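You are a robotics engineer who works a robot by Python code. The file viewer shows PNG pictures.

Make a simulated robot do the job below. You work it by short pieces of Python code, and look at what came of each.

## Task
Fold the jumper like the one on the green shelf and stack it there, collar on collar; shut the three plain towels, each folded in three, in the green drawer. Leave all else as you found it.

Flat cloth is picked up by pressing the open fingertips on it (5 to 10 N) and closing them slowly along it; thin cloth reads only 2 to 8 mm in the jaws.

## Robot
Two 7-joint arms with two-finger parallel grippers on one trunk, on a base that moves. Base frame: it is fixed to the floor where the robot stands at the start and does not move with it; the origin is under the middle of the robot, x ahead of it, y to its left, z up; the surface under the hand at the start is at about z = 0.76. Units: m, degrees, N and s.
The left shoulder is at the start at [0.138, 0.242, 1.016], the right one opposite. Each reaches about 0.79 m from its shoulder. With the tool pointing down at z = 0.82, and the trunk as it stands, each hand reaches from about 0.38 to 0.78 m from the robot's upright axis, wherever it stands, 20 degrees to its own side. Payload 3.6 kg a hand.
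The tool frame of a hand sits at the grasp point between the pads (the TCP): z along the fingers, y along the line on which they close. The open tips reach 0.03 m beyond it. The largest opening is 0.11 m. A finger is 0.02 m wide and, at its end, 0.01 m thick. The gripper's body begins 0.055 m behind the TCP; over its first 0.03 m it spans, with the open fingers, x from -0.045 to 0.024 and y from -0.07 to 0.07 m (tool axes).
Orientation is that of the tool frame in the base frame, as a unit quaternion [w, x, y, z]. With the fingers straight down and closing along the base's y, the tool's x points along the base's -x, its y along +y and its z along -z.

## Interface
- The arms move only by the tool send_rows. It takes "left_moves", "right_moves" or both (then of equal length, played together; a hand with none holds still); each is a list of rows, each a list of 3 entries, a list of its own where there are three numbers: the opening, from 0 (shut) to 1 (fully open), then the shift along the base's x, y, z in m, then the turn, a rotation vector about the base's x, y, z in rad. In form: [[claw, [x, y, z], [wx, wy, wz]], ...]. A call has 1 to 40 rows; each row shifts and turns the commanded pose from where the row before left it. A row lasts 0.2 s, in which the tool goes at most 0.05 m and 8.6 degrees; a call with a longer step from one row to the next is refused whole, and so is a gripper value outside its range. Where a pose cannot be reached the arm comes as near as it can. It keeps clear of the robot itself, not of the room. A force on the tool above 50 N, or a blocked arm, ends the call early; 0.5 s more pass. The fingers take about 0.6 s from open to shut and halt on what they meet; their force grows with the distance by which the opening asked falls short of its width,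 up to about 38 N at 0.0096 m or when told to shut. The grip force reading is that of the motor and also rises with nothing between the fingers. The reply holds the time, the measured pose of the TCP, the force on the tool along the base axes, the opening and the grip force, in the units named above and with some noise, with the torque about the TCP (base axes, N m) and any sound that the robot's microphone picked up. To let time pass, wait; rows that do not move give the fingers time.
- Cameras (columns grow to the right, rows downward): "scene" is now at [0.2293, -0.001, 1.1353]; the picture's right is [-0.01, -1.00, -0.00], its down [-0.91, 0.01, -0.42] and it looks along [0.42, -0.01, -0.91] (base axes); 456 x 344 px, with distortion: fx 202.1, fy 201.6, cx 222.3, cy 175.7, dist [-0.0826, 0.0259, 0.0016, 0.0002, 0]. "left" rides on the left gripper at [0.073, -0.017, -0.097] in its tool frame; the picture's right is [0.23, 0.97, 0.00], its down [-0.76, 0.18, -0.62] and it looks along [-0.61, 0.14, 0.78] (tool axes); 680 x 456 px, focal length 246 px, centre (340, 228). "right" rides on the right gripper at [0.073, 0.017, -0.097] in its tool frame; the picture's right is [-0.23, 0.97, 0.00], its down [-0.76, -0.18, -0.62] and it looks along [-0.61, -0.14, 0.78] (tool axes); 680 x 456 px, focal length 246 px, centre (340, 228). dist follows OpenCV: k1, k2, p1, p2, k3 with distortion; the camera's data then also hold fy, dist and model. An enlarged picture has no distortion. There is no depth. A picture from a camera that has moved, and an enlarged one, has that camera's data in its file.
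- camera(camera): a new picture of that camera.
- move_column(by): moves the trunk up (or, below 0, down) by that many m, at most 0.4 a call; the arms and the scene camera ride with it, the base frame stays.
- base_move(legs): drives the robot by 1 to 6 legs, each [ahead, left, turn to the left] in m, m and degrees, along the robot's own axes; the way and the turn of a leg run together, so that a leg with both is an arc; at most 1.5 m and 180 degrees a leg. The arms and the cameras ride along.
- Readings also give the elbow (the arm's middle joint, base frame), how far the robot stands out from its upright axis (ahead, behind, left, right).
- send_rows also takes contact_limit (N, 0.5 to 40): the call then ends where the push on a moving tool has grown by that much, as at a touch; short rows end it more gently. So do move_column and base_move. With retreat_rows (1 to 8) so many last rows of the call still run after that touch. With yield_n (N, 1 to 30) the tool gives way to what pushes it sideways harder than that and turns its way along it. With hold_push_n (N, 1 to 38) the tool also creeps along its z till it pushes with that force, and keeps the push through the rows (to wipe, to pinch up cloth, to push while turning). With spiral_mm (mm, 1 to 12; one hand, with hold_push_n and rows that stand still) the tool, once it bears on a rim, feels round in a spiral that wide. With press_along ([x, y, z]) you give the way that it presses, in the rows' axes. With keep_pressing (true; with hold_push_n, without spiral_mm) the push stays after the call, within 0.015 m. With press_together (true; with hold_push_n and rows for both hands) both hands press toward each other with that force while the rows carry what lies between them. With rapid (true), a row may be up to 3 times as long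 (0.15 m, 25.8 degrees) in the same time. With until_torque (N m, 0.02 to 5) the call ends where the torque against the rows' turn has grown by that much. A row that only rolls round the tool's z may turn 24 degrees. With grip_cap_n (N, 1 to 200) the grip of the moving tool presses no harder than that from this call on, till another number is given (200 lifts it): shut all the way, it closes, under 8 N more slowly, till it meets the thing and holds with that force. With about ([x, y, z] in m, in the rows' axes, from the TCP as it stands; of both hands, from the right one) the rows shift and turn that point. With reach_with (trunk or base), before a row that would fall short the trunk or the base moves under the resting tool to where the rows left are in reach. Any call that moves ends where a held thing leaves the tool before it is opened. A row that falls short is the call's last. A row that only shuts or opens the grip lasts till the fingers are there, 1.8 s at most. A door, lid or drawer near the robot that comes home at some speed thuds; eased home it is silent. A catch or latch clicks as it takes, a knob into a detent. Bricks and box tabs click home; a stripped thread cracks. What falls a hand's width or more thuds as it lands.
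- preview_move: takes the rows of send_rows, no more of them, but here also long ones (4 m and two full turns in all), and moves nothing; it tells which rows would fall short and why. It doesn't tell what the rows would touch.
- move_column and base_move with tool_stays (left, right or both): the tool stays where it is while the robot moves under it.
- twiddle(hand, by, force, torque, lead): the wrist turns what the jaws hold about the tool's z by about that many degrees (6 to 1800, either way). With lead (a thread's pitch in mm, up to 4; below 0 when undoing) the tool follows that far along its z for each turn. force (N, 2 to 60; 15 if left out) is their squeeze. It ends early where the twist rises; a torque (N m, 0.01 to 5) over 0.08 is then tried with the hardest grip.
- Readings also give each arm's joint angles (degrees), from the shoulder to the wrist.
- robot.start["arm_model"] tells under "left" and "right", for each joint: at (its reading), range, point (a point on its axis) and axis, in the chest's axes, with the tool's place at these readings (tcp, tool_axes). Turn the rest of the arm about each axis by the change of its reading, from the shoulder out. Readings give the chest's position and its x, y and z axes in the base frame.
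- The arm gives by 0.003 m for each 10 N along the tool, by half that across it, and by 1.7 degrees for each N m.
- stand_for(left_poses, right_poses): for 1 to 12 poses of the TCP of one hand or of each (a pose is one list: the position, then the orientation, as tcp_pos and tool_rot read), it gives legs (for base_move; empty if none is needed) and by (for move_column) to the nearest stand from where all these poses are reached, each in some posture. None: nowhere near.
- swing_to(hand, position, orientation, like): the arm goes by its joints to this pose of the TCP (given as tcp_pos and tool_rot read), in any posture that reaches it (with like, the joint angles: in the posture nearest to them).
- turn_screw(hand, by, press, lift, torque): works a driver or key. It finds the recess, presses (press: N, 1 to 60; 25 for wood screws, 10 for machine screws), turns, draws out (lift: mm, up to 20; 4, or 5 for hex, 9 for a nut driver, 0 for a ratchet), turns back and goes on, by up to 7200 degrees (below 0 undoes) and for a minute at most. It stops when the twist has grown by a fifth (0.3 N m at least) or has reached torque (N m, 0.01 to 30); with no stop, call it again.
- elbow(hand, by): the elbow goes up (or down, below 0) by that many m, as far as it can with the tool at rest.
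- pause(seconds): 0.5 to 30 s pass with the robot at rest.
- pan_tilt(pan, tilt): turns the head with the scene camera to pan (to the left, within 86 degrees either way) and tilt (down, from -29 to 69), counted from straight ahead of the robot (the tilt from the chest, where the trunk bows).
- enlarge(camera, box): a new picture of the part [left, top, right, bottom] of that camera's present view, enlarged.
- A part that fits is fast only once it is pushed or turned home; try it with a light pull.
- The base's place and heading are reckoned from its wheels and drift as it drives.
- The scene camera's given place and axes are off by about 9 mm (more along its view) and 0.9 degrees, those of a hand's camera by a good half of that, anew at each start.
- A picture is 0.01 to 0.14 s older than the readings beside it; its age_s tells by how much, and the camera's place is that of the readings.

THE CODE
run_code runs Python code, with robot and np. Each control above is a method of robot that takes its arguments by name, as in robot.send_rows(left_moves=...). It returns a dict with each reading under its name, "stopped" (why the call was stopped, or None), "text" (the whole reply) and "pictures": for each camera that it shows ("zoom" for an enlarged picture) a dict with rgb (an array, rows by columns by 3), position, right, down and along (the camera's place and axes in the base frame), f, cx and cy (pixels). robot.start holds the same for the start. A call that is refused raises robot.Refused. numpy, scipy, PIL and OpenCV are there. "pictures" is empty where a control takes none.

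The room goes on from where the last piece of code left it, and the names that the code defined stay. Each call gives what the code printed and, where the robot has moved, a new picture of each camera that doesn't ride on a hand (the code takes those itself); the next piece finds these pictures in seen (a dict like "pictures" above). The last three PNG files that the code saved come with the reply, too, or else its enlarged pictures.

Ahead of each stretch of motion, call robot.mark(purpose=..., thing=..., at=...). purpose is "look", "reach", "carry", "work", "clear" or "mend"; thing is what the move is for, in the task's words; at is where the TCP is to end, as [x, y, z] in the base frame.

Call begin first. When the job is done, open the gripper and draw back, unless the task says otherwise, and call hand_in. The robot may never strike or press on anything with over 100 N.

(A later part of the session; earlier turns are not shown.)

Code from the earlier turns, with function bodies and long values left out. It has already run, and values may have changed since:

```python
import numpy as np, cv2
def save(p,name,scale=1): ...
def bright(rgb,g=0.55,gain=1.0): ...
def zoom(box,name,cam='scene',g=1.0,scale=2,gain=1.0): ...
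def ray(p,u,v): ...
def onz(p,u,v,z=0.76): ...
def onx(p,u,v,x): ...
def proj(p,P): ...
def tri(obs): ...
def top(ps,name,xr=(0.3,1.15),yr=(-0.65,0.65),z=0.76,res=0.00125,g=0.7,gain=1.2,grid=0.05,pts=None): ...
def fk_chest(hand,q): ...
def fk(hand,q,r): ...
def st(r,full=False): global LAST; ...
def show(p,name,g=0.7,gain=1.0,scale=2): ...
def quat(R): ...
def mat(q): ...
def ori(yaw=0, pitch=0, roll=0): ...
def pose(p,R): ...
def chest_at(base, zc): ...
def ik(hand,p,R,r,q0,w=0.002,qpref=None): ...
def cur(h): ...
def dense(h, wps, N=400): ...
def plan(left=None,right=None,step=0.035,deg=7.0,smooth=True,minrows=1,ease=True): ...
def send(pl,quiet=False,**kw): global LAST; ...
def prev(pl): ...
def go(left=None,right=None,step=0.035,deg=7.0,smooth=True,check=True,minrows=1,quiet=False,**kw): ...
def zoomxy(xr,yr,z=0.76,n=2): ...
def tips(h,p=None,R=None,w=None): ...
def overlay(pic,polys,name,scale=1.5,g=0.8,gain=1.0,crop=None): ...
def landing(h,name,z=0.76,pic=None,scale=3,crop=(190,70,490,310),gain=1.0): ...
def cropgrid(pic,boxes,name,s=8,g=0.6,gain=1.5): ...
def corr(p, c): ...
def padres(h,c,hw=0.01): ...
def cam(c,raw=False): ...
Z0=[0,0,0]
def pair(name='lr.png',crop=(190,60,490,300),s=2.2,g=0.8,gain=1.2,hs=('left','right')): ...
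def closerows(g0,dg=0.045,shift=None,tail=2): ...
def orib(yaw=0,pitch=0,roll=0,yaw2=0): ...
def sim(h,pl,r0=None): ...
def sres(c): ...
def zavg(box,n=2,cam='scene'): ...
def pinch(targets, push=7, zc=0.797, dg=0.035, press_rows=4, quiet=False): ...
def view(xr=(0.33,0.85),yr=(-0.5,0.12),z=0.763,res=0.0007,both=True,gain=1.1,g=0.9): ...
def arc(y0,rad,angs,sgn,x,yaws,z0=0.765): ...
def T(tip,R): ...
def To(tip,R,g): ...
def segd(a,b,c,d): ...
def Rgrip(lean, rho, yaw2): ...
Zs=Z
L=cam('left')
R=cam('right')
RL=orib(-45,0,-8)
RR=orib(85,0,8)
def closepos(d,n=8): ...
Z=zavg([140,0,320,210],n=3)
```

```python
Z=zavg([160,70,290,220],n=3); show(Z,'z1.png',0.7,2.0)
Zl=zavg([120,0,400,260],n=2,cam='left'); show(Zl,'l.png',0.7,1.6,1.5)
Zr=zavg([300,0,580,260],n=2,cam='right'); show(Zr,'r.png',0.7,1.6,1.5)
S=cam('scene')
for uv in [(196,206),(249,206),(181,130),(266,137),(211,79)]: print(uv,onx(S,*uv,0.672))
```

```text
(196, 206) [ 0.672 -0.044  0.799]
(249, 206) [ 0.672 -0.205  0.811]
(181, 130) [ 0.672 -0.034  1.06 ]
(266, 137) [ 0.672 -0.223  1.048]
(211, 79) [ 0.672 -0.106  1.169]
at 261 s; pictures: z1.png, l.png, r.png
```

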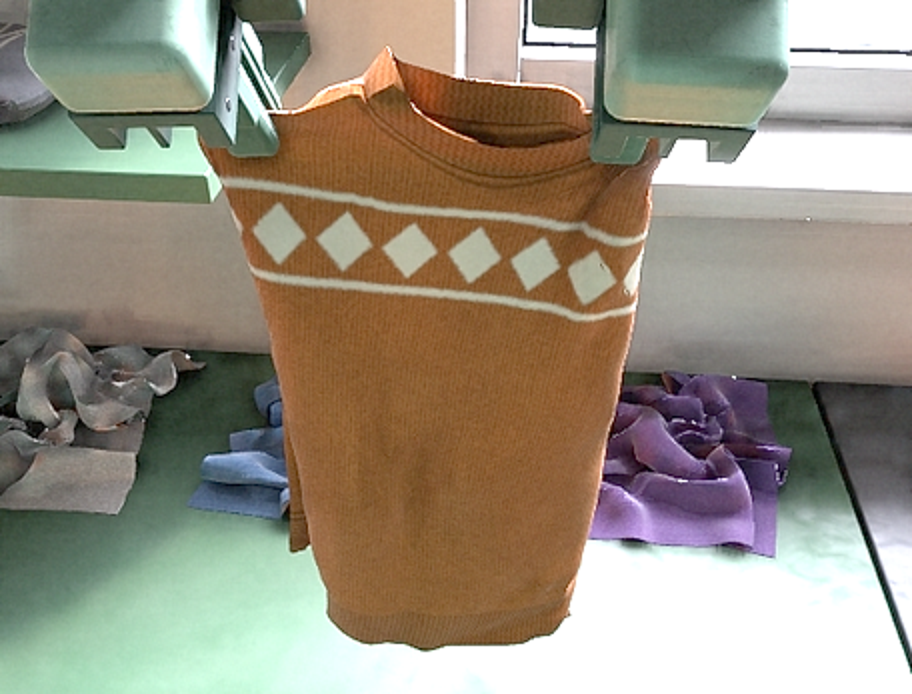

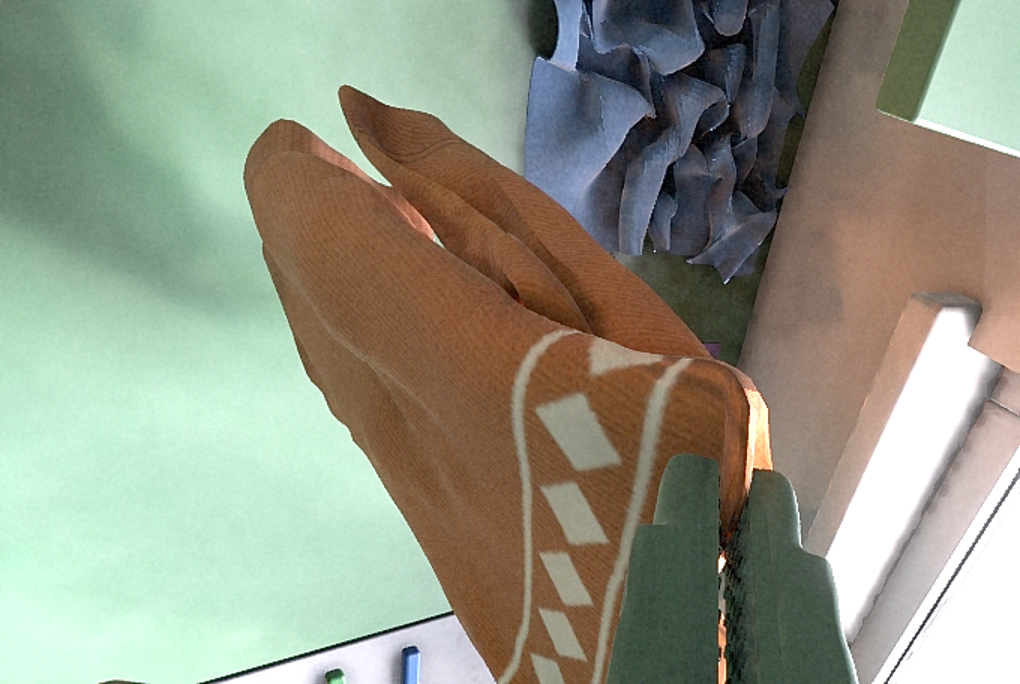

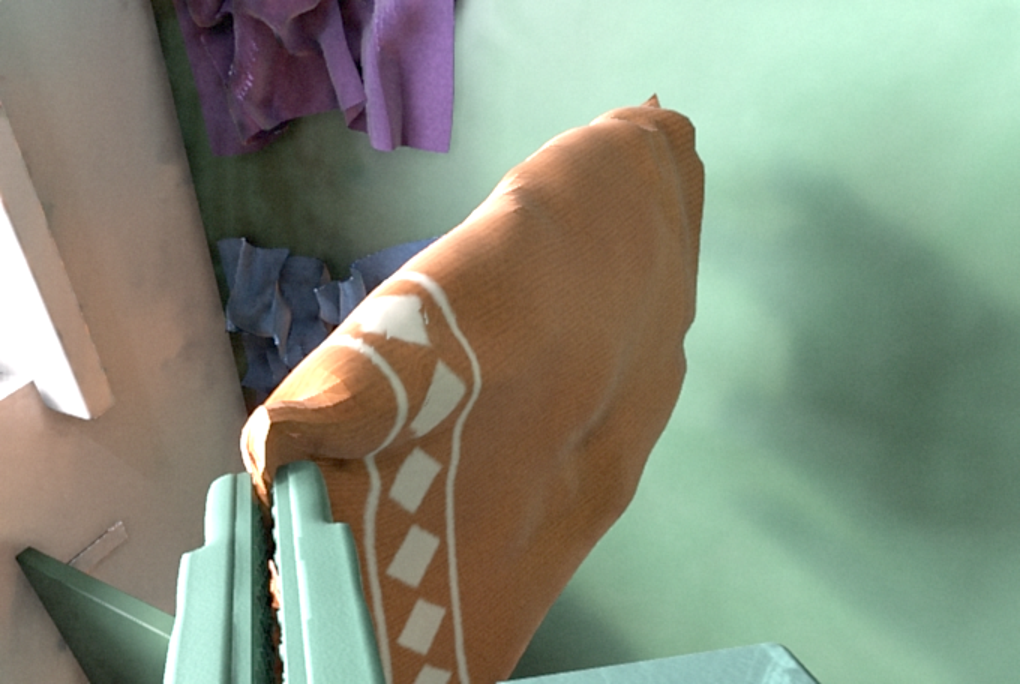

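```python
robot.mark(purpose='work',thing='jumper (lay the hem half down)',at=[0.52,-0.2,0.98])
W=[(0.70,1.11,40),(0.68,1.078,38),(0.63,1.035,32),(0.535,0.945,20)]
r=go(left=[T([x,-0.045,z-0.004],orib(-92,p,-4)) for x,z,p in W],right=[T([x,-0.199,z+0.008],orib(92,p,4)) for x,z,p in W],step=0.016)
r=robot.pan_tilt(pan=3,tilt=55)
Zl=zavg([120,0,520,300],n=2,cam='left'); show(Zl,'l.png',0.8,1.2,1.5)
Zr=zavg([160,0,560,300],n=2,cam='right'); show(Zr,'r.png',0.8,1.2,1.5)
Z=zoomxy((0.45,0.8),(-0.28,0.03)); show(Z,'z1.png',0.8,1.3)
```

```text
18 rows: every row is in reach
stop: None t 264.9 base [0.0777, -0.1513, -0.0] out [0.48, 0.32, 0.47, 0.4] chest [0.1576, -0.1556, 1.1214]
  left [0.5247, -0.0427, 0.9682] [0.148, 0.702, 0.689, 0.104] F [0.2, -0.5, -0.3] w 0.0042 g 8.3 q [109.2, 38.4, -91.1, 130.2, 108.0, -103.7, 33.8] el [0.436, 0.2578, 1.149]
  right [0.5247, -0.2006, 0.9799] [-0.147, 0.703, -0.688, 0.102] F [-0.1, 1.2, -0.2] w 0.0034 g 38.1 q [110.3, 25.2, -89.8, 123.1, 111.3, -106.9, 41.4] el [0.4701, -0.503, 1.1589]
  extra {"left joints allow a turn about the tool's z of": [230.0, -140.0], "right joints allow a turn about the tool's z of": [140.0, -240.0]}
at 266 s; pictures: scene, l.png, r.png, z1.png
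```

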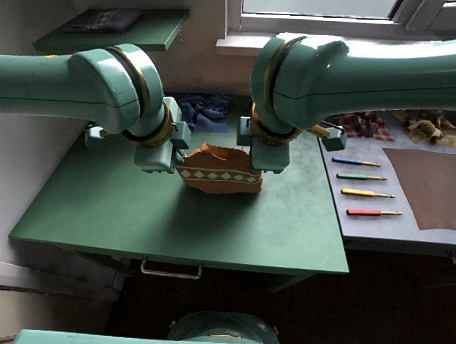

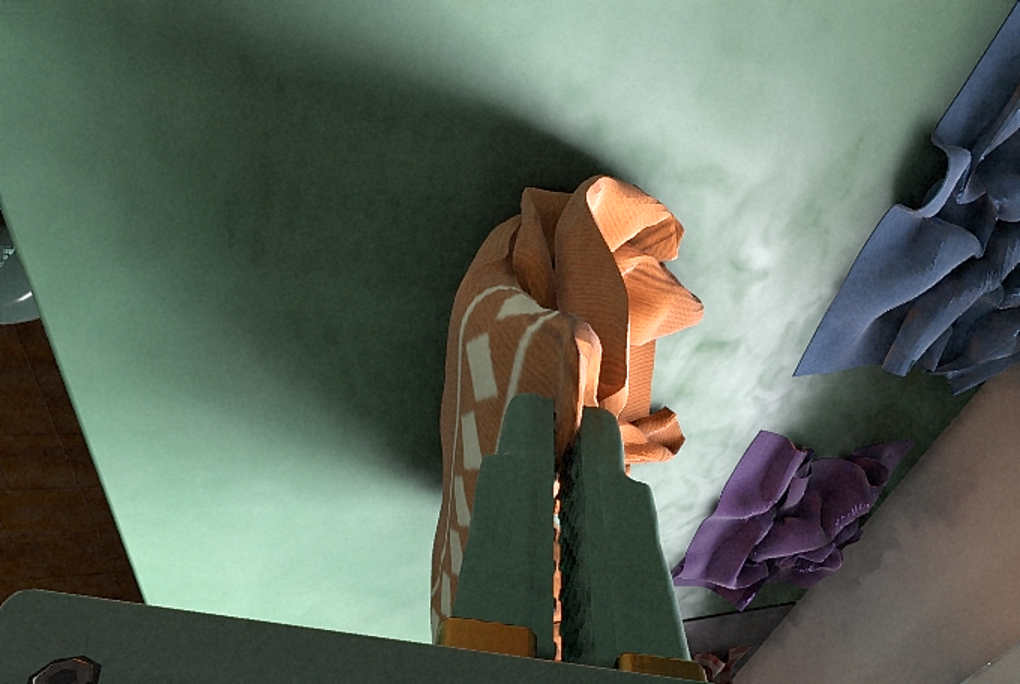

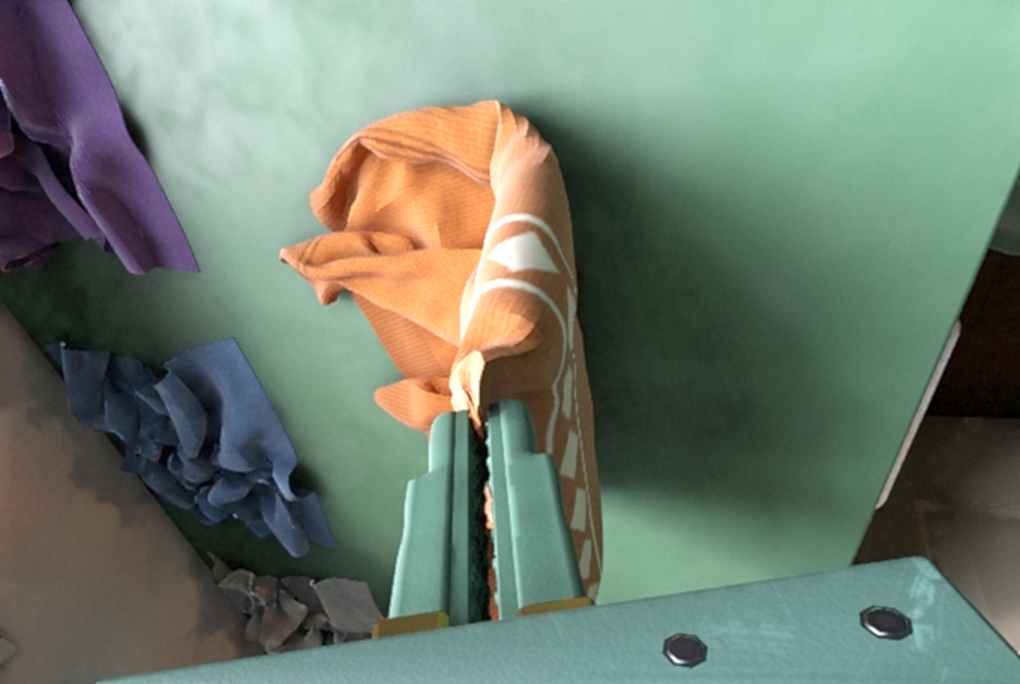

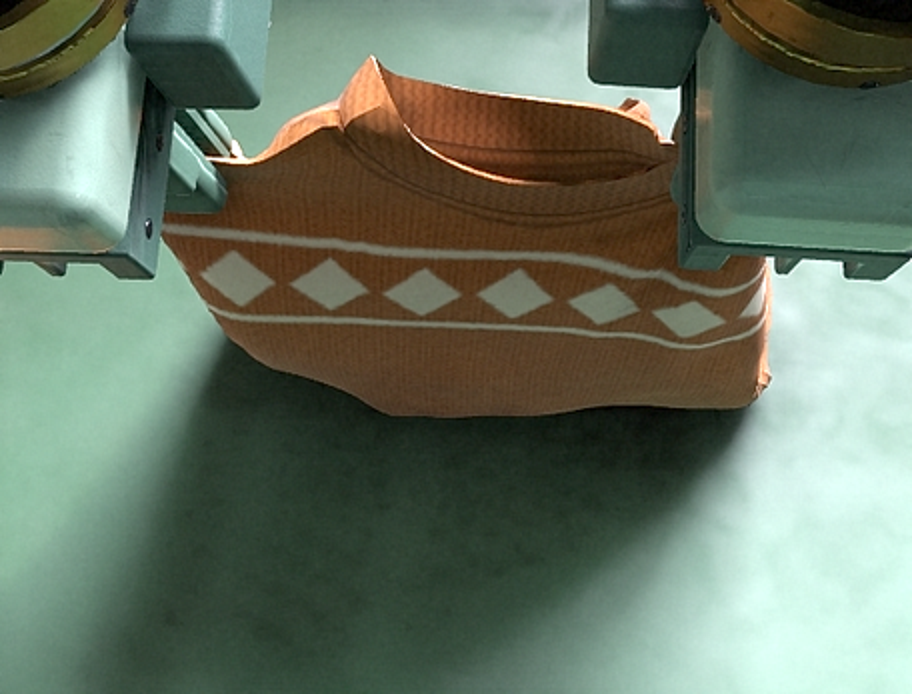

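```python
W=[(0.48,0.895,12),(0.425,0.84,6)]
r=go(left=[T([x,-0.045,z-0.003],orib(-92,p,-4)) for x,z,p in W],right=[T([x-0.008,-0.199,z+0.003],orib(92,p,4)) for x,z,p in W],step=0.018)
Z=view(xr=(0.42,0.76),yr=(-0.28,0.04),res=0.0005,z=0.77)
pair(crop=(100,0,580,330),s=1.5,gain=1.1)
```

```text
10 rows: every row is in reach
stop: None t 268.6 base [0.0777, -0.1513, -0.0] out [0.46, 0.32, 0.48, 0.4] chest [0.158, -0.1555, 1.1202]
  left [0.4212, -0.0425, 0.8681] [0.062, 0.717, 0.694, 0.011] F [0.2, -0.2, -0.4] w 0.0042 g 7.9 q [96.2, 38.2, -98.6, 140.3, 101.4, -99.9, 42.4] el [0.4361, 0.2581, 1.0841]
  right [0.4133, -0.201, 0.8741] [-0.062, 0.717, -0.694, 0.013] F [-0.1, 1.1, -0.1] w 0.0034 g 37.6 q [98.9, 22.8, -99.1, 134.5, 104.2, -100.4, 52.5] el [0.476, -0.49, 1.0939]
  extra {"left joints allow a turn about the tool's z of": [220.0, -130.0], "right joints allow a turn about the tool's z of": [120.0, -250.0]}
at 269 s; pictures: scene, z1.png, t.png, lr.png
```

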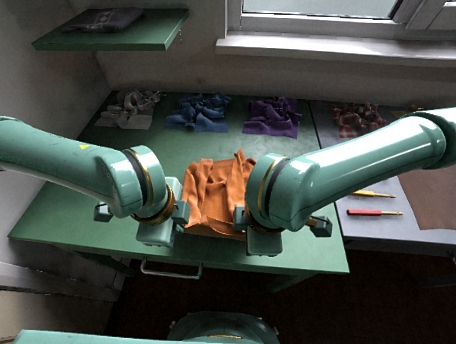

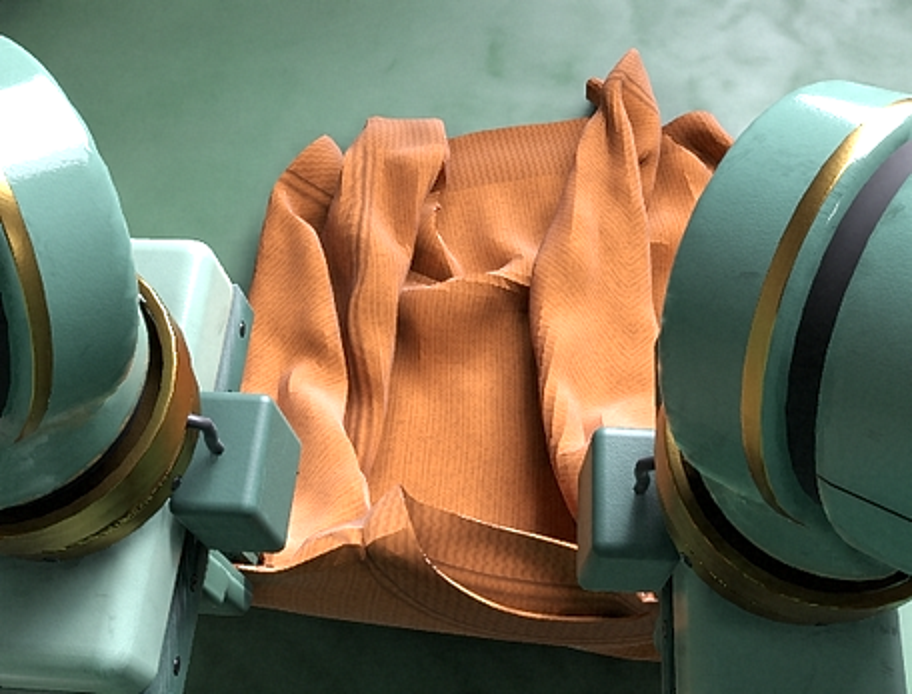

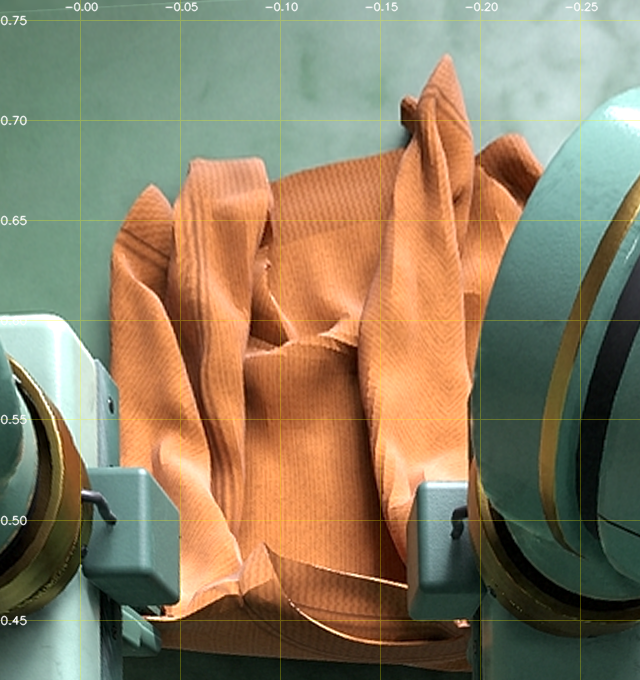

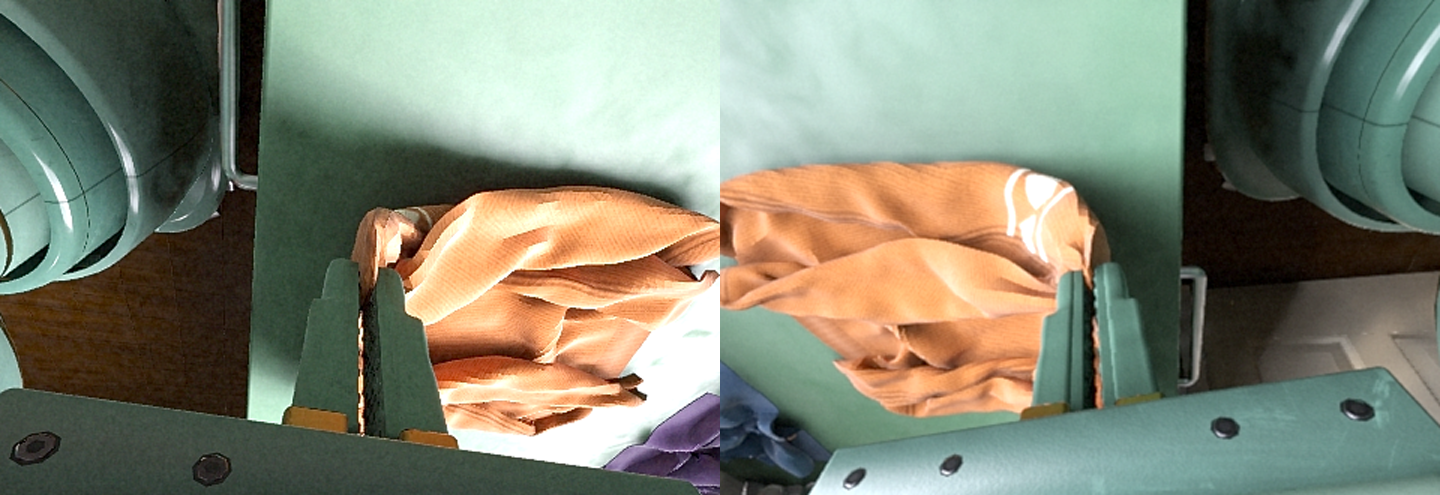

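```python
robot.mark(purpose='mend',thing='jumper (lay the strip out full length)',at=[0.41,-0.2,0.80])
W=[(0.50,0.94,15),(0.62,1.07,32),(0.72,1.135,45),(0.775,1.125,50)]
r=go(left=[T([x,-0.045,z-0.004],orib(-98,p,-4)) for x,z,p in W],right=[T([x,-0.199,z+0.004],orib(95,p,4)) for x,z,p in W],step=0.025,quiet=True)
r=robot.base_move(legs=[[-0.07,-0.01,0]],tool_stays='both'); st(r)
W=[(0.772,1.10,50),(0.735,1.078,48),(0.675,1.04,44),(0.60,0.975,40),(0.50,0.875,35),(0.435,0.805,32),(0.418,0.78,32)]
r=go(left=[T([x,-0.045,z-0.002],orib(-96,p,-4)) for x,z,p in W],right=[T([x-0.008*(1.1-z)/0.32,-0.199,z+0.002],orib(94,p,4)) for x,z,p in W],step=0.018)
Z=view(xr=(0.36,0.8),yr=(-0.3,0.06),res=0.0006,z=0.77)
pair(crop=(100,0,580,330),s=1.5,gain=1.1)
```

```text
20 rows: every row is in reach
stop: None t 275.7 base [0.0096, -0.1653, 0.1] out [0.77, 0.3, 0.39, 0.32] chest [0.0888, -0.1664, 1.1203]
  left [0.7532, -0.044, 1.1389] [0.3, 0.674, 0.606, 0.298] F [0.1, -0.9, -0.3] w 0.0042 g 8.6 q [110.0, 18.5, -74.1, 66.8, 80.0, -87.2, -22.6] el [0.407, 0.149, 1.1651]
  right [0.7529, -0.2008, 1.147] [-0.309, 0.658, -0.623, 0.287] F [-0.2, 1.3, -0.5] w 0.0034 g 38.1 q [112.1, 5.2, -74.6, 55.7, 78.5, -88.3, -16.3] el [0.4159, -0.4069, 1.177]
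29 rows: every row is in reach
stop: None t 282.2 base [0.0097, -0.1653, 0.1] out [0.46, 0.3, 0.48, 0.38] chest [0.0885, -0.1663, 1.12]
  left [0.4008, -0.0439, 0.804] [0.211, 0.706, 0.651, 0.183] F [0.3, -0.5, 0.1] w 0.0042 g 7.9 q [77.0, 39.2, -103.0, 138.5, 58.5, -109.9, 44.2] el [0.337, 0.2521, 0.9991]
  right [0.394, -0.2001, 0.8083] [-0.214, 0.694, -0.663, 0.181] F [0.5, 1.0, 0.5] w 0.0034 g 38.1 q [84.4, 18.1, -108.1, 130.1, 70.8, -117.8, 63.7] el [0.3972, -0.4769, 1.013]
  extra {"left joints allow a turn about the tool's z of": [250.0, -210.0], "right joints allow a turn about the tool's z of": [180.0, -270.0]}
at 282 s; pictures: scene, z1.png, t.png, lr.png
```

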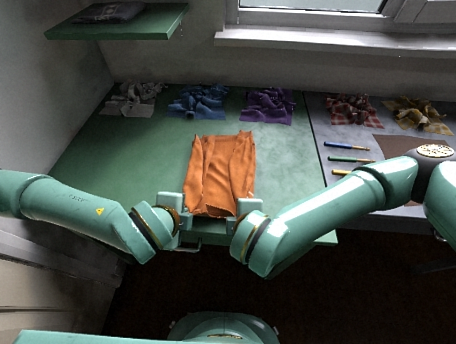

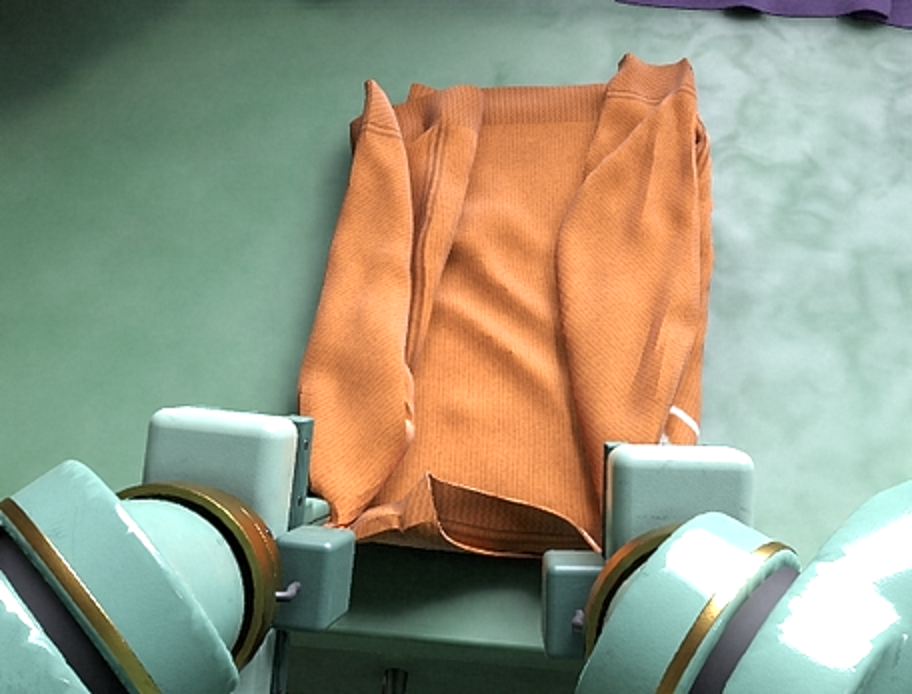

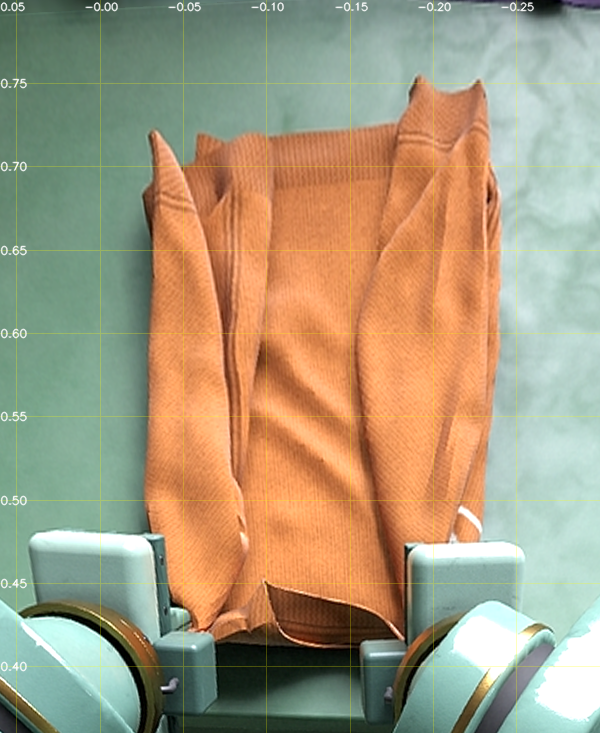

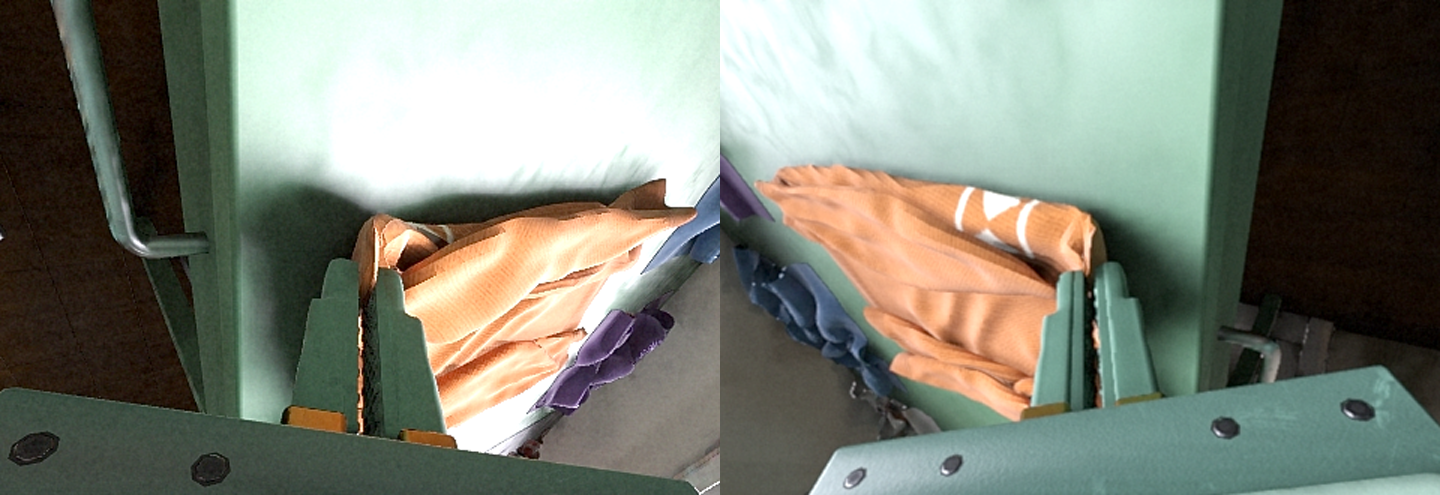

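```python
r=go(left=[T([0.418,-0.045,0.772],orib(-94,34,-4))],right=[T([0.410,-0.199,0.773],orib(92,34,4))],step=0.005,quiet=True)
robot.mark(purpose='clear',thing='jumper (shoulders)',at=[0.45,-0.3,0.88])
r=go(left=[To([0.416,-0.045,0.777],orib(-94,34,-4),0.2)],right=[To([0.408,-0.199,0.778],orib(92,34,4),0.2)],minrows=2,quiet=True,check=False)
r=go(left=[To([0.385,-0.045,0.783],orib(-92,20,-4),0.22),To([0.38,-0.04,0.82],orib(-90,8,-2),0.25),To([0.45,0.02,0.85],orib(-50,0,0),0.33),To([0.53,0.05,0.85],orib(0,0,0),0.35)],
     right=[To([0.377,-0.199,0.784],orib(92,20,4),0.22),To([0.372,-0.205,0.82],orib(90,8,2),0.25),To([0.45,-0.27,0.85],orib(90,0,0),0.33),To([0.55,-0.30,0.85],orib(90,0,0),0.36)],step=0.03,quiet=True)
robot.mark(purpose='reach',thing='jumper (right cuff)',at=[0.73,-0.21,0.80])
r=robot.base_move(legs=[[0.11,0.01,0]]); st(r)
Z=view(xr=(0.35,0.8),yr=(-0.3,0.05),res=0.0006,z=0.77)
pair(crop=(0,0,680,456),s=1,gain=1)
```

```text
4 rows: every row is in reach
18 rows: every row is in reach
stop: None t 290.9 base [0.1229, -0.1588, 0.4] out [0.6, 0.3, 0.5, 0.44] chest [0.1988, -0.1553, 1.121]
  left [0.6399, 0.0614, 0.8803] [0.001, -0.001, 1.0, 0.002] F [0.0, 0.2, 0.4] w 0.037 g 0.1 q [100.5, 44.1, -96.0, 101.2, 117.9, -100.1, 87.9] el [0.4589, 0.2841, 1.1059]
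  right [0.6606, -0.2881, 0.8801] [-0.001, -0.706, 0.708, 0.001] F [-0.4, 0.7, 0.1] w 0.0406 g 0.0 q [92.1, 30.6, -84.2, 92.6, 117.3, -111.0, 8.1] el [0.5001, -0.5281, 1.07]
at 291 s; pictures: scene, z1.png, t.png, lr.png
```

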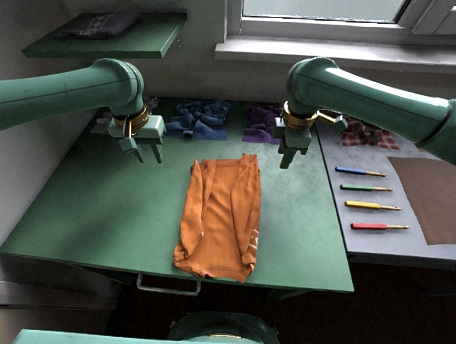

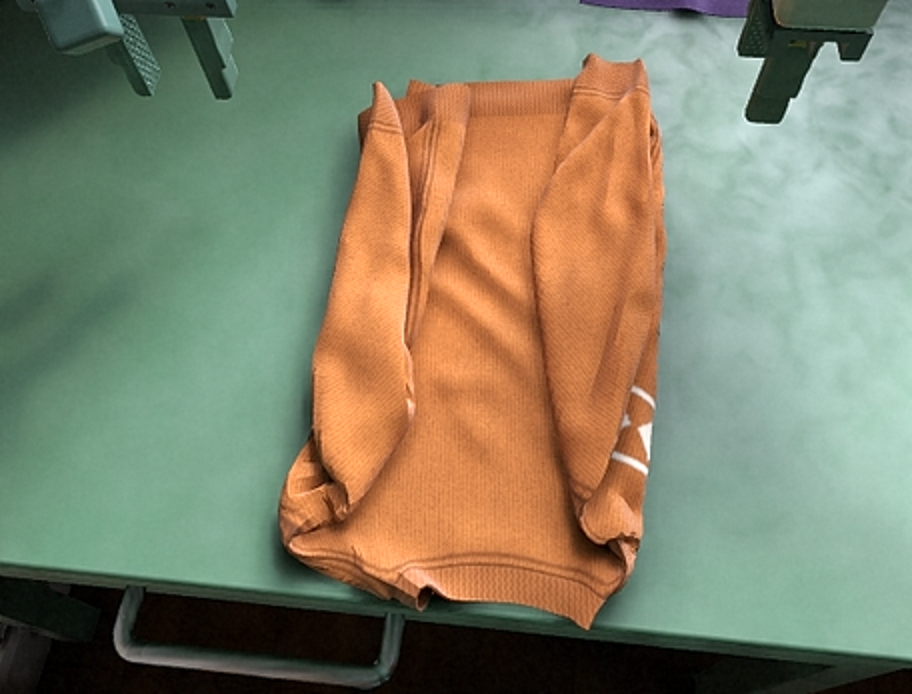

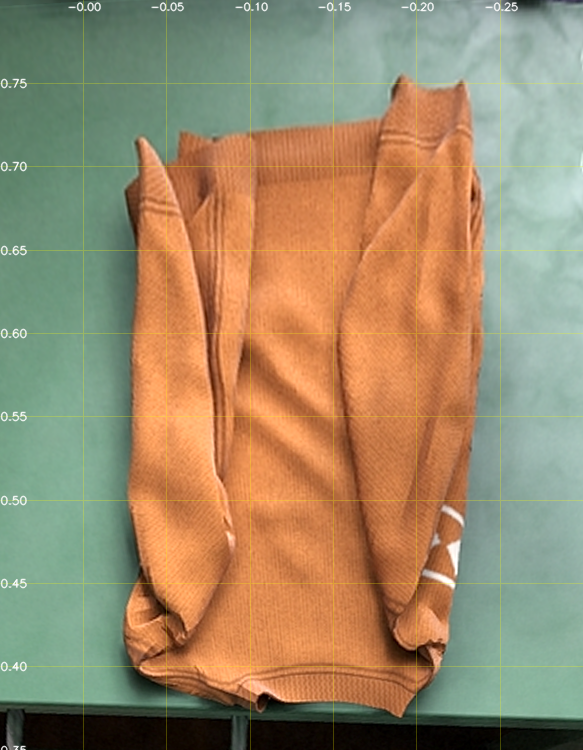

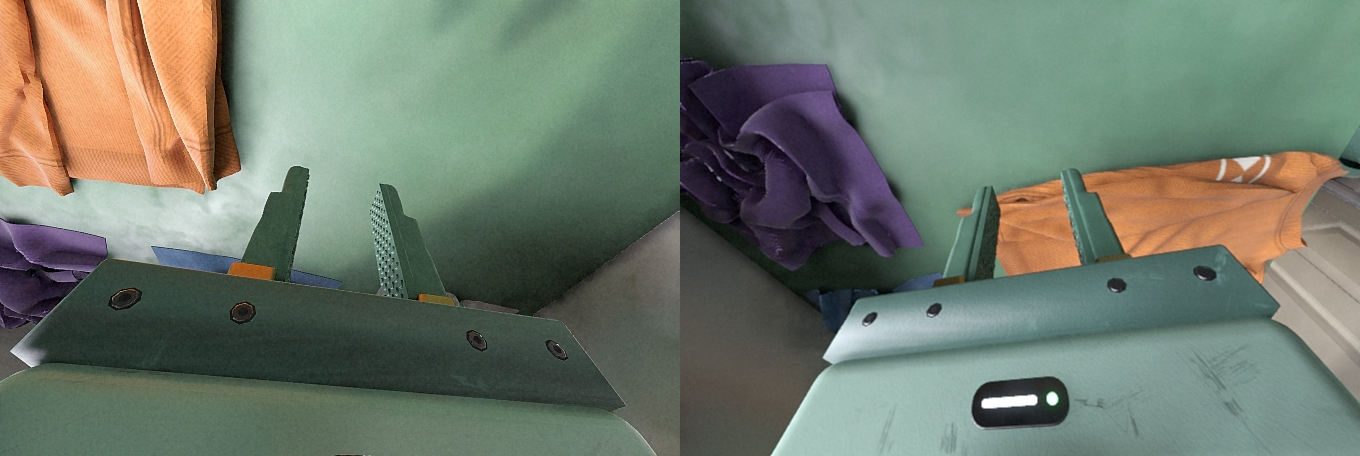

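```python
r=go(left=[([0.685,-0.02,0.85],orib(0),0.35)],right=[([0.70,-0.24,0.86],orib(40),0.5),][:0]+[([0.735,-0.209,0.83],orib(0),0.55)],step=0.03)
landing('left','l.png',scale=2.5,crop=(160,30,520,300));landing('right','r.png',scale=2.5,crop=(160,30,520,300))
L=cam('left');R=cam('right');Zs=Z
Z=zoomxy((0.37,0.55),(-0.15,0.02)); show(Z,'z1.png',0.9,1.2)
```

```text
14 rows: every row is in reach
stop: None t 294.2 base [0.1227, -0.1588, 0.4] out [0.67, 0.3, 0.42, 0.32] chest [0.1991, -0.1552, 1.1209]
  left [0.6851, -0.0206, 0.8501] [0.001, 0.0, 1.0, 0.001] F [0.3, 0.5, 0.1] w 0.037 g 0.0 q [96.8, 26.6, -95.7, 83.6, 115.6, -97.6, 86.9] el [0.506, 0.2021, 1.0861]
  right [0.7354, -0.2086, 0.8296] [0.001, 0.0, 1.0, -0.002] F [-0.3, 0.2, 0.1] w 0.0616 g 0.1 q [93.5, 7.5, -93.9, 56.1, 114.8, -97.2, 79.4] el [0.528, -0.4059, 1.067]
  extra {"left joints allow a turn about the tool's z of": [270.0, -90.0], "right joints allow a turn about the tool's z of": [100.0, -250.0]}
at 294 s; pictures: scene, l.png, r.png, z1.png
```

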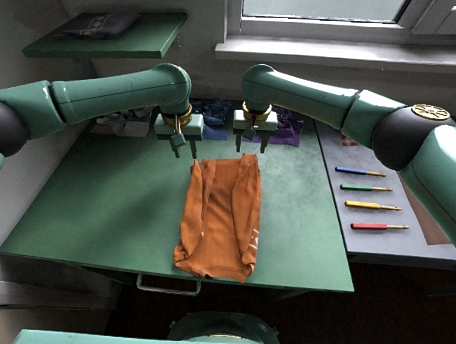

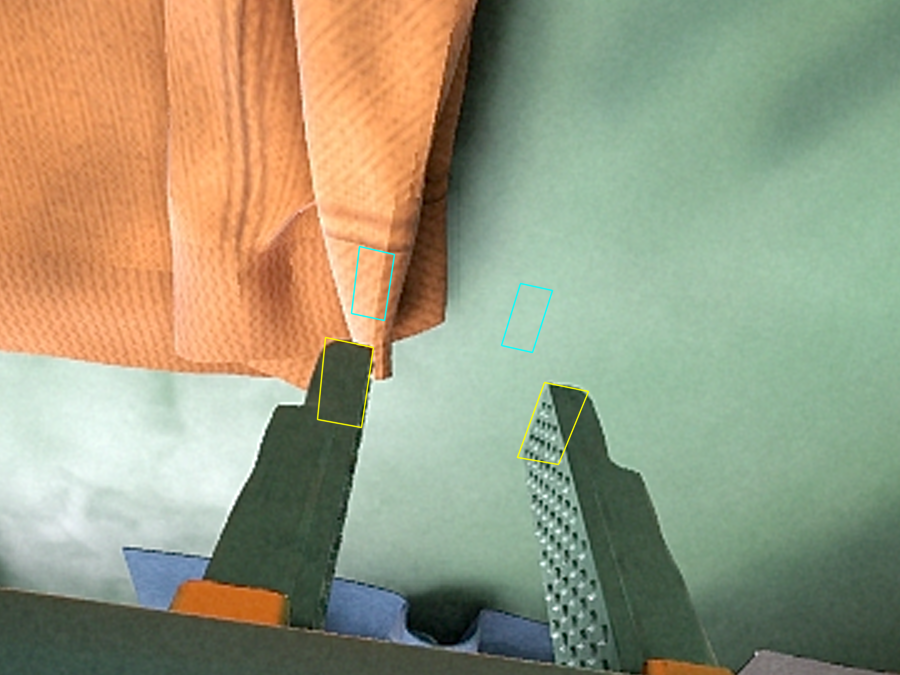

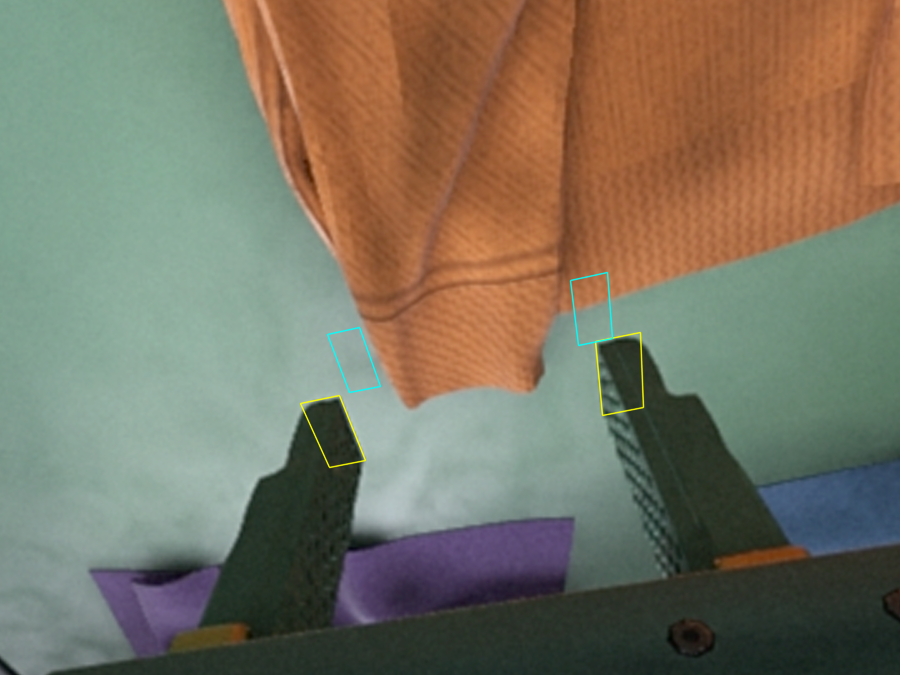

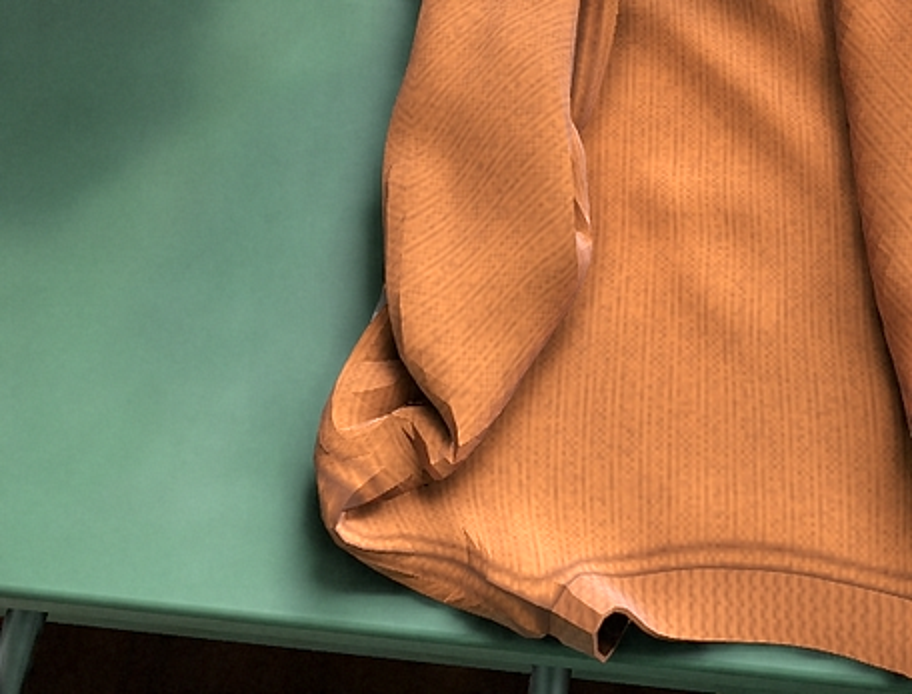

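```python
r=go(right=[To([0.741,-0.209,0.785],orib(0),0.58),To([0.741,-0.209,0.7635],orib(0),0.58)],step=0.012,quiet=True)
r=send({'right_moves':[[g,[-0.0012,0,0],Z0] for g in (0.48,0.38,0.28,0.18,0.1,0.0)]+[[0,Z0,Z0]]})
if r['right_width']>0.0012:
    robot.mark(purpose='work',thing='jumper (lay the right cuff inside)',at=[0.69,-0.17,0.805])
    r=go(right=[T([0.732,-0.205,0.79],orib(2)),T([0.712,-0.185,0.80],orib(12)),T([0.694,-0.168,0.777],orib(20))],left=[([0.68,0.0,0.85],None,0.33)]*3,step=0.014)
Z=zoomxy((0.55,0.76),(-0.27,0.0)); show(Z,'z1.png',0.9,1.2)
pair(crop=(160,0,520,300),s=2,gain=1)
```

```text
5 rows: every row is in reach
stop: None t 297.7 base [0.1227, -0.1588, 0.4] out [0.67, 0.3, 0.42, 0.32] chest [0.1991, -0.1553, 1.1209]
  left [0.6851, -0.0205, 0.8501] [0.001, 0.0, 1.0, 0.001] F [0.1, 0.3, 0.2] w 0.037 g 0.1 q [96.8, 26.6, -95.7, 83.6, 115.6, -97.6, 86.9] el [0.505, 0.202, 1.0861]
  right [0.7331, -0.2092, 0.7935] [-0.003, -0.001, 1.0, 0.001] F [0.0, 0.3, 0.7] w 0.005 g 37.5 q [89.6, 6.2, -93.8, 52.8, 111.3, -93.7, 76.0] el [0.5239, -0.3999, 1.046]
  extra {"right joints allow a turn about the tool's z of": [100.0, -250.0]}
8 rows: every row is in reach
stop: None t 299.6 base [0.1227, -0.1588, 0.4] out [0.63, 0.3, 0.44, 0.31] chest [0.199, -0.1553, 1.1209]
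  left [0.6801, 0.0, 0.8495] [0.0, 0.0, 1.0, 0.0] F [0.4, -0.1, 0.3] w 0.037 g 0.1 q [96.6, 30.2, -95.6, 86.4, 115.2, -97.5, 86.1] el [0.498, 0.2201, 1.086]
  right [0.6939, -0.1682, 0.8067] [0.002, -0.173, 0.985, 0.0] F [0.1, 0.4, 0.5] w 0.0048 g 37.7 q [89.9, 6.0, -93.2, 64.3, 109.9, -96.6, 69.3] el [0.5252, -0.3991, 1.0479]
  extra {"left joints allow a turn about the tool's z of": [270.0, -110.0], "right joints allow a turn about the tool's z of": [130.0, -240.0]}
at 300 s; pictures: scene, z1.png, lr.png
```

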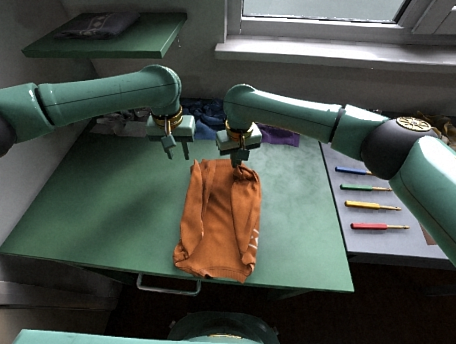

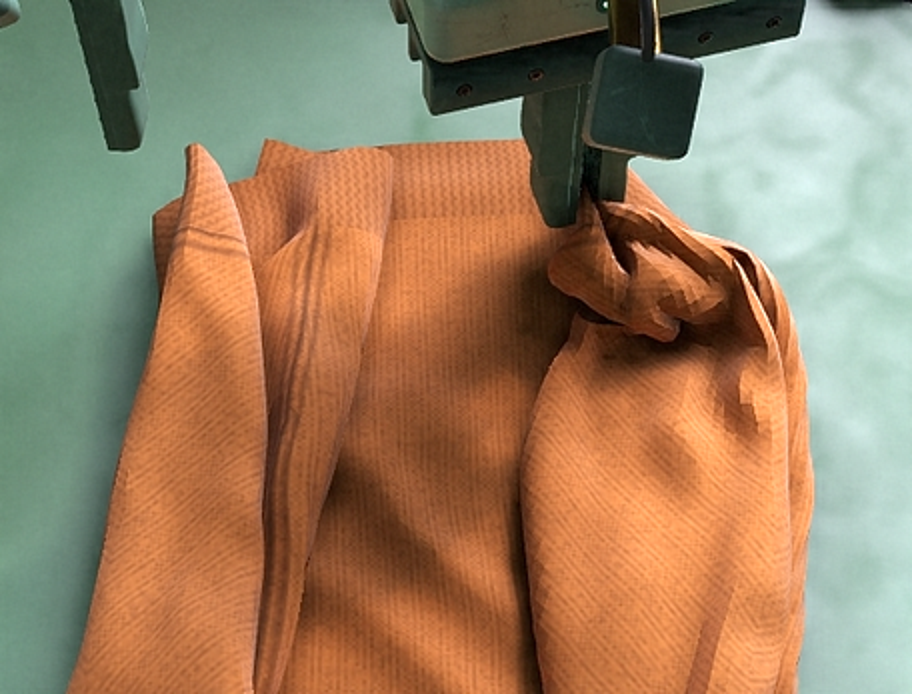

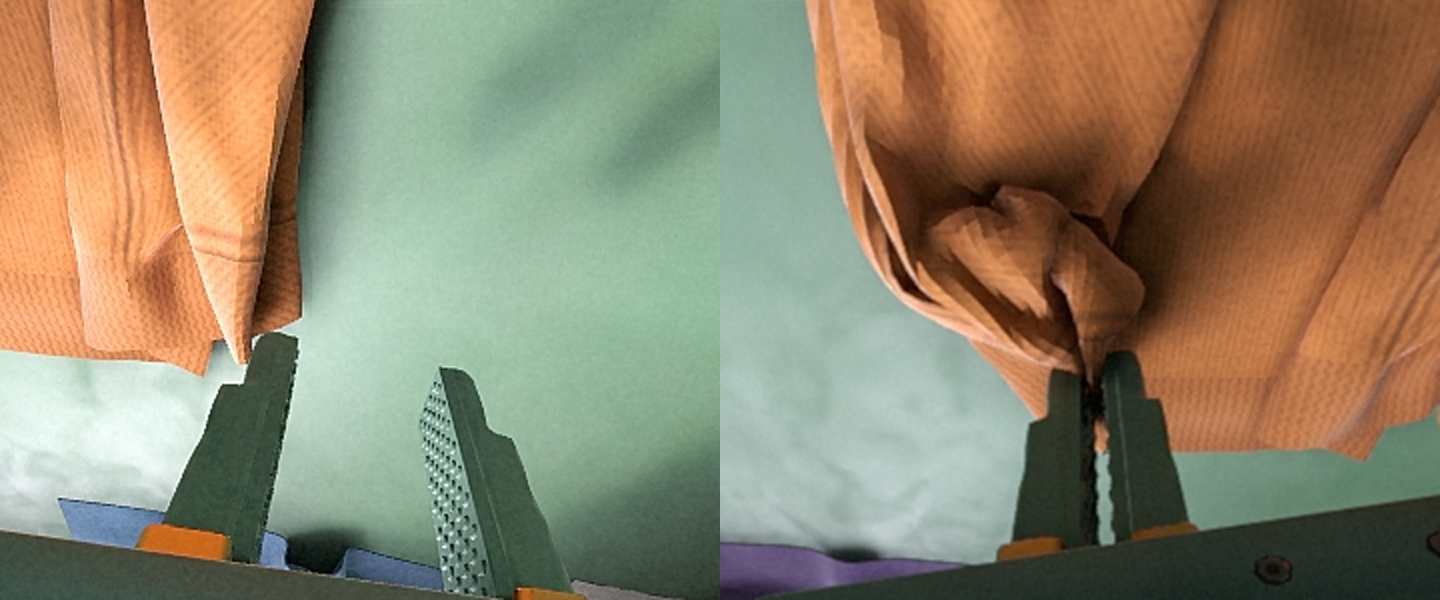

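```python
r=go(right=[T([0.706,-0.173,0.785],orib(12)),T([0.716,-0.177,0.772],orib(5))],step=0.008,quiet=True)
robot.mark(purpose='clear',thing='jumper (right cuff)',at=[0.70,-0.18,0.85])
r=go(right=[To([0.716,-0.177,0.775],orib(5),0.35)],minrows=3,quiet=True,check=False)
r=go(right=[To([0.716,-0.177,0.82],orib(5),0.35),To([0.62,-0.2,0.85],orib(8),0.35),To([0.53,-0.22,0.85],orib(10),0.35)],step=0.03)
Z=view(xr=(0.35,0.8),yr=(-0.3,0.05),res=0.0006,z=0.77,both=False)
Z=zoomxy((0.55,0.76),(-0.27,0.0)); show(Z,'z1.png',0.9,1.2)
show(cam('right'),'r.png',0.9,1,1.4)
```

```text
6 rows: every row is in reach
10 rows: every row is in reach
stop: None t 304.7 base [0.1227, -0.1588, 0.4] out [0.61, 0.3, 0.44, 0.42] chest [0.1991, -0.1552, 1.1209]
  left [0.6801, 0.0001, 0.8494] [0.0, 0.0, 1.0, 0.0] F [0.4, 0.3, 0.0] w 0.037 g 0.1 q [96.6, 30.2, -95.6, 86.4, 115.2, -97.5, 86.1] el [0.498, 0.2201, 1.086]
  right [0.5302, -0.2204, 0.8798] [0.0, -0.086, 0.996, 0.0] F [-0.2, 0.4, 0.4] w 0.0389 g 0.0 q [103.5, 25.9, -100.4, 118.0, 115.7, -96.9, 112.2] el [0.513, -0.505, 1.1181]
  extra {"right joints allow a turn about the tool's z of": [100.0, -320.0]}
at 305 s; pictures: scene, t.png, z1.png, r.png
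```

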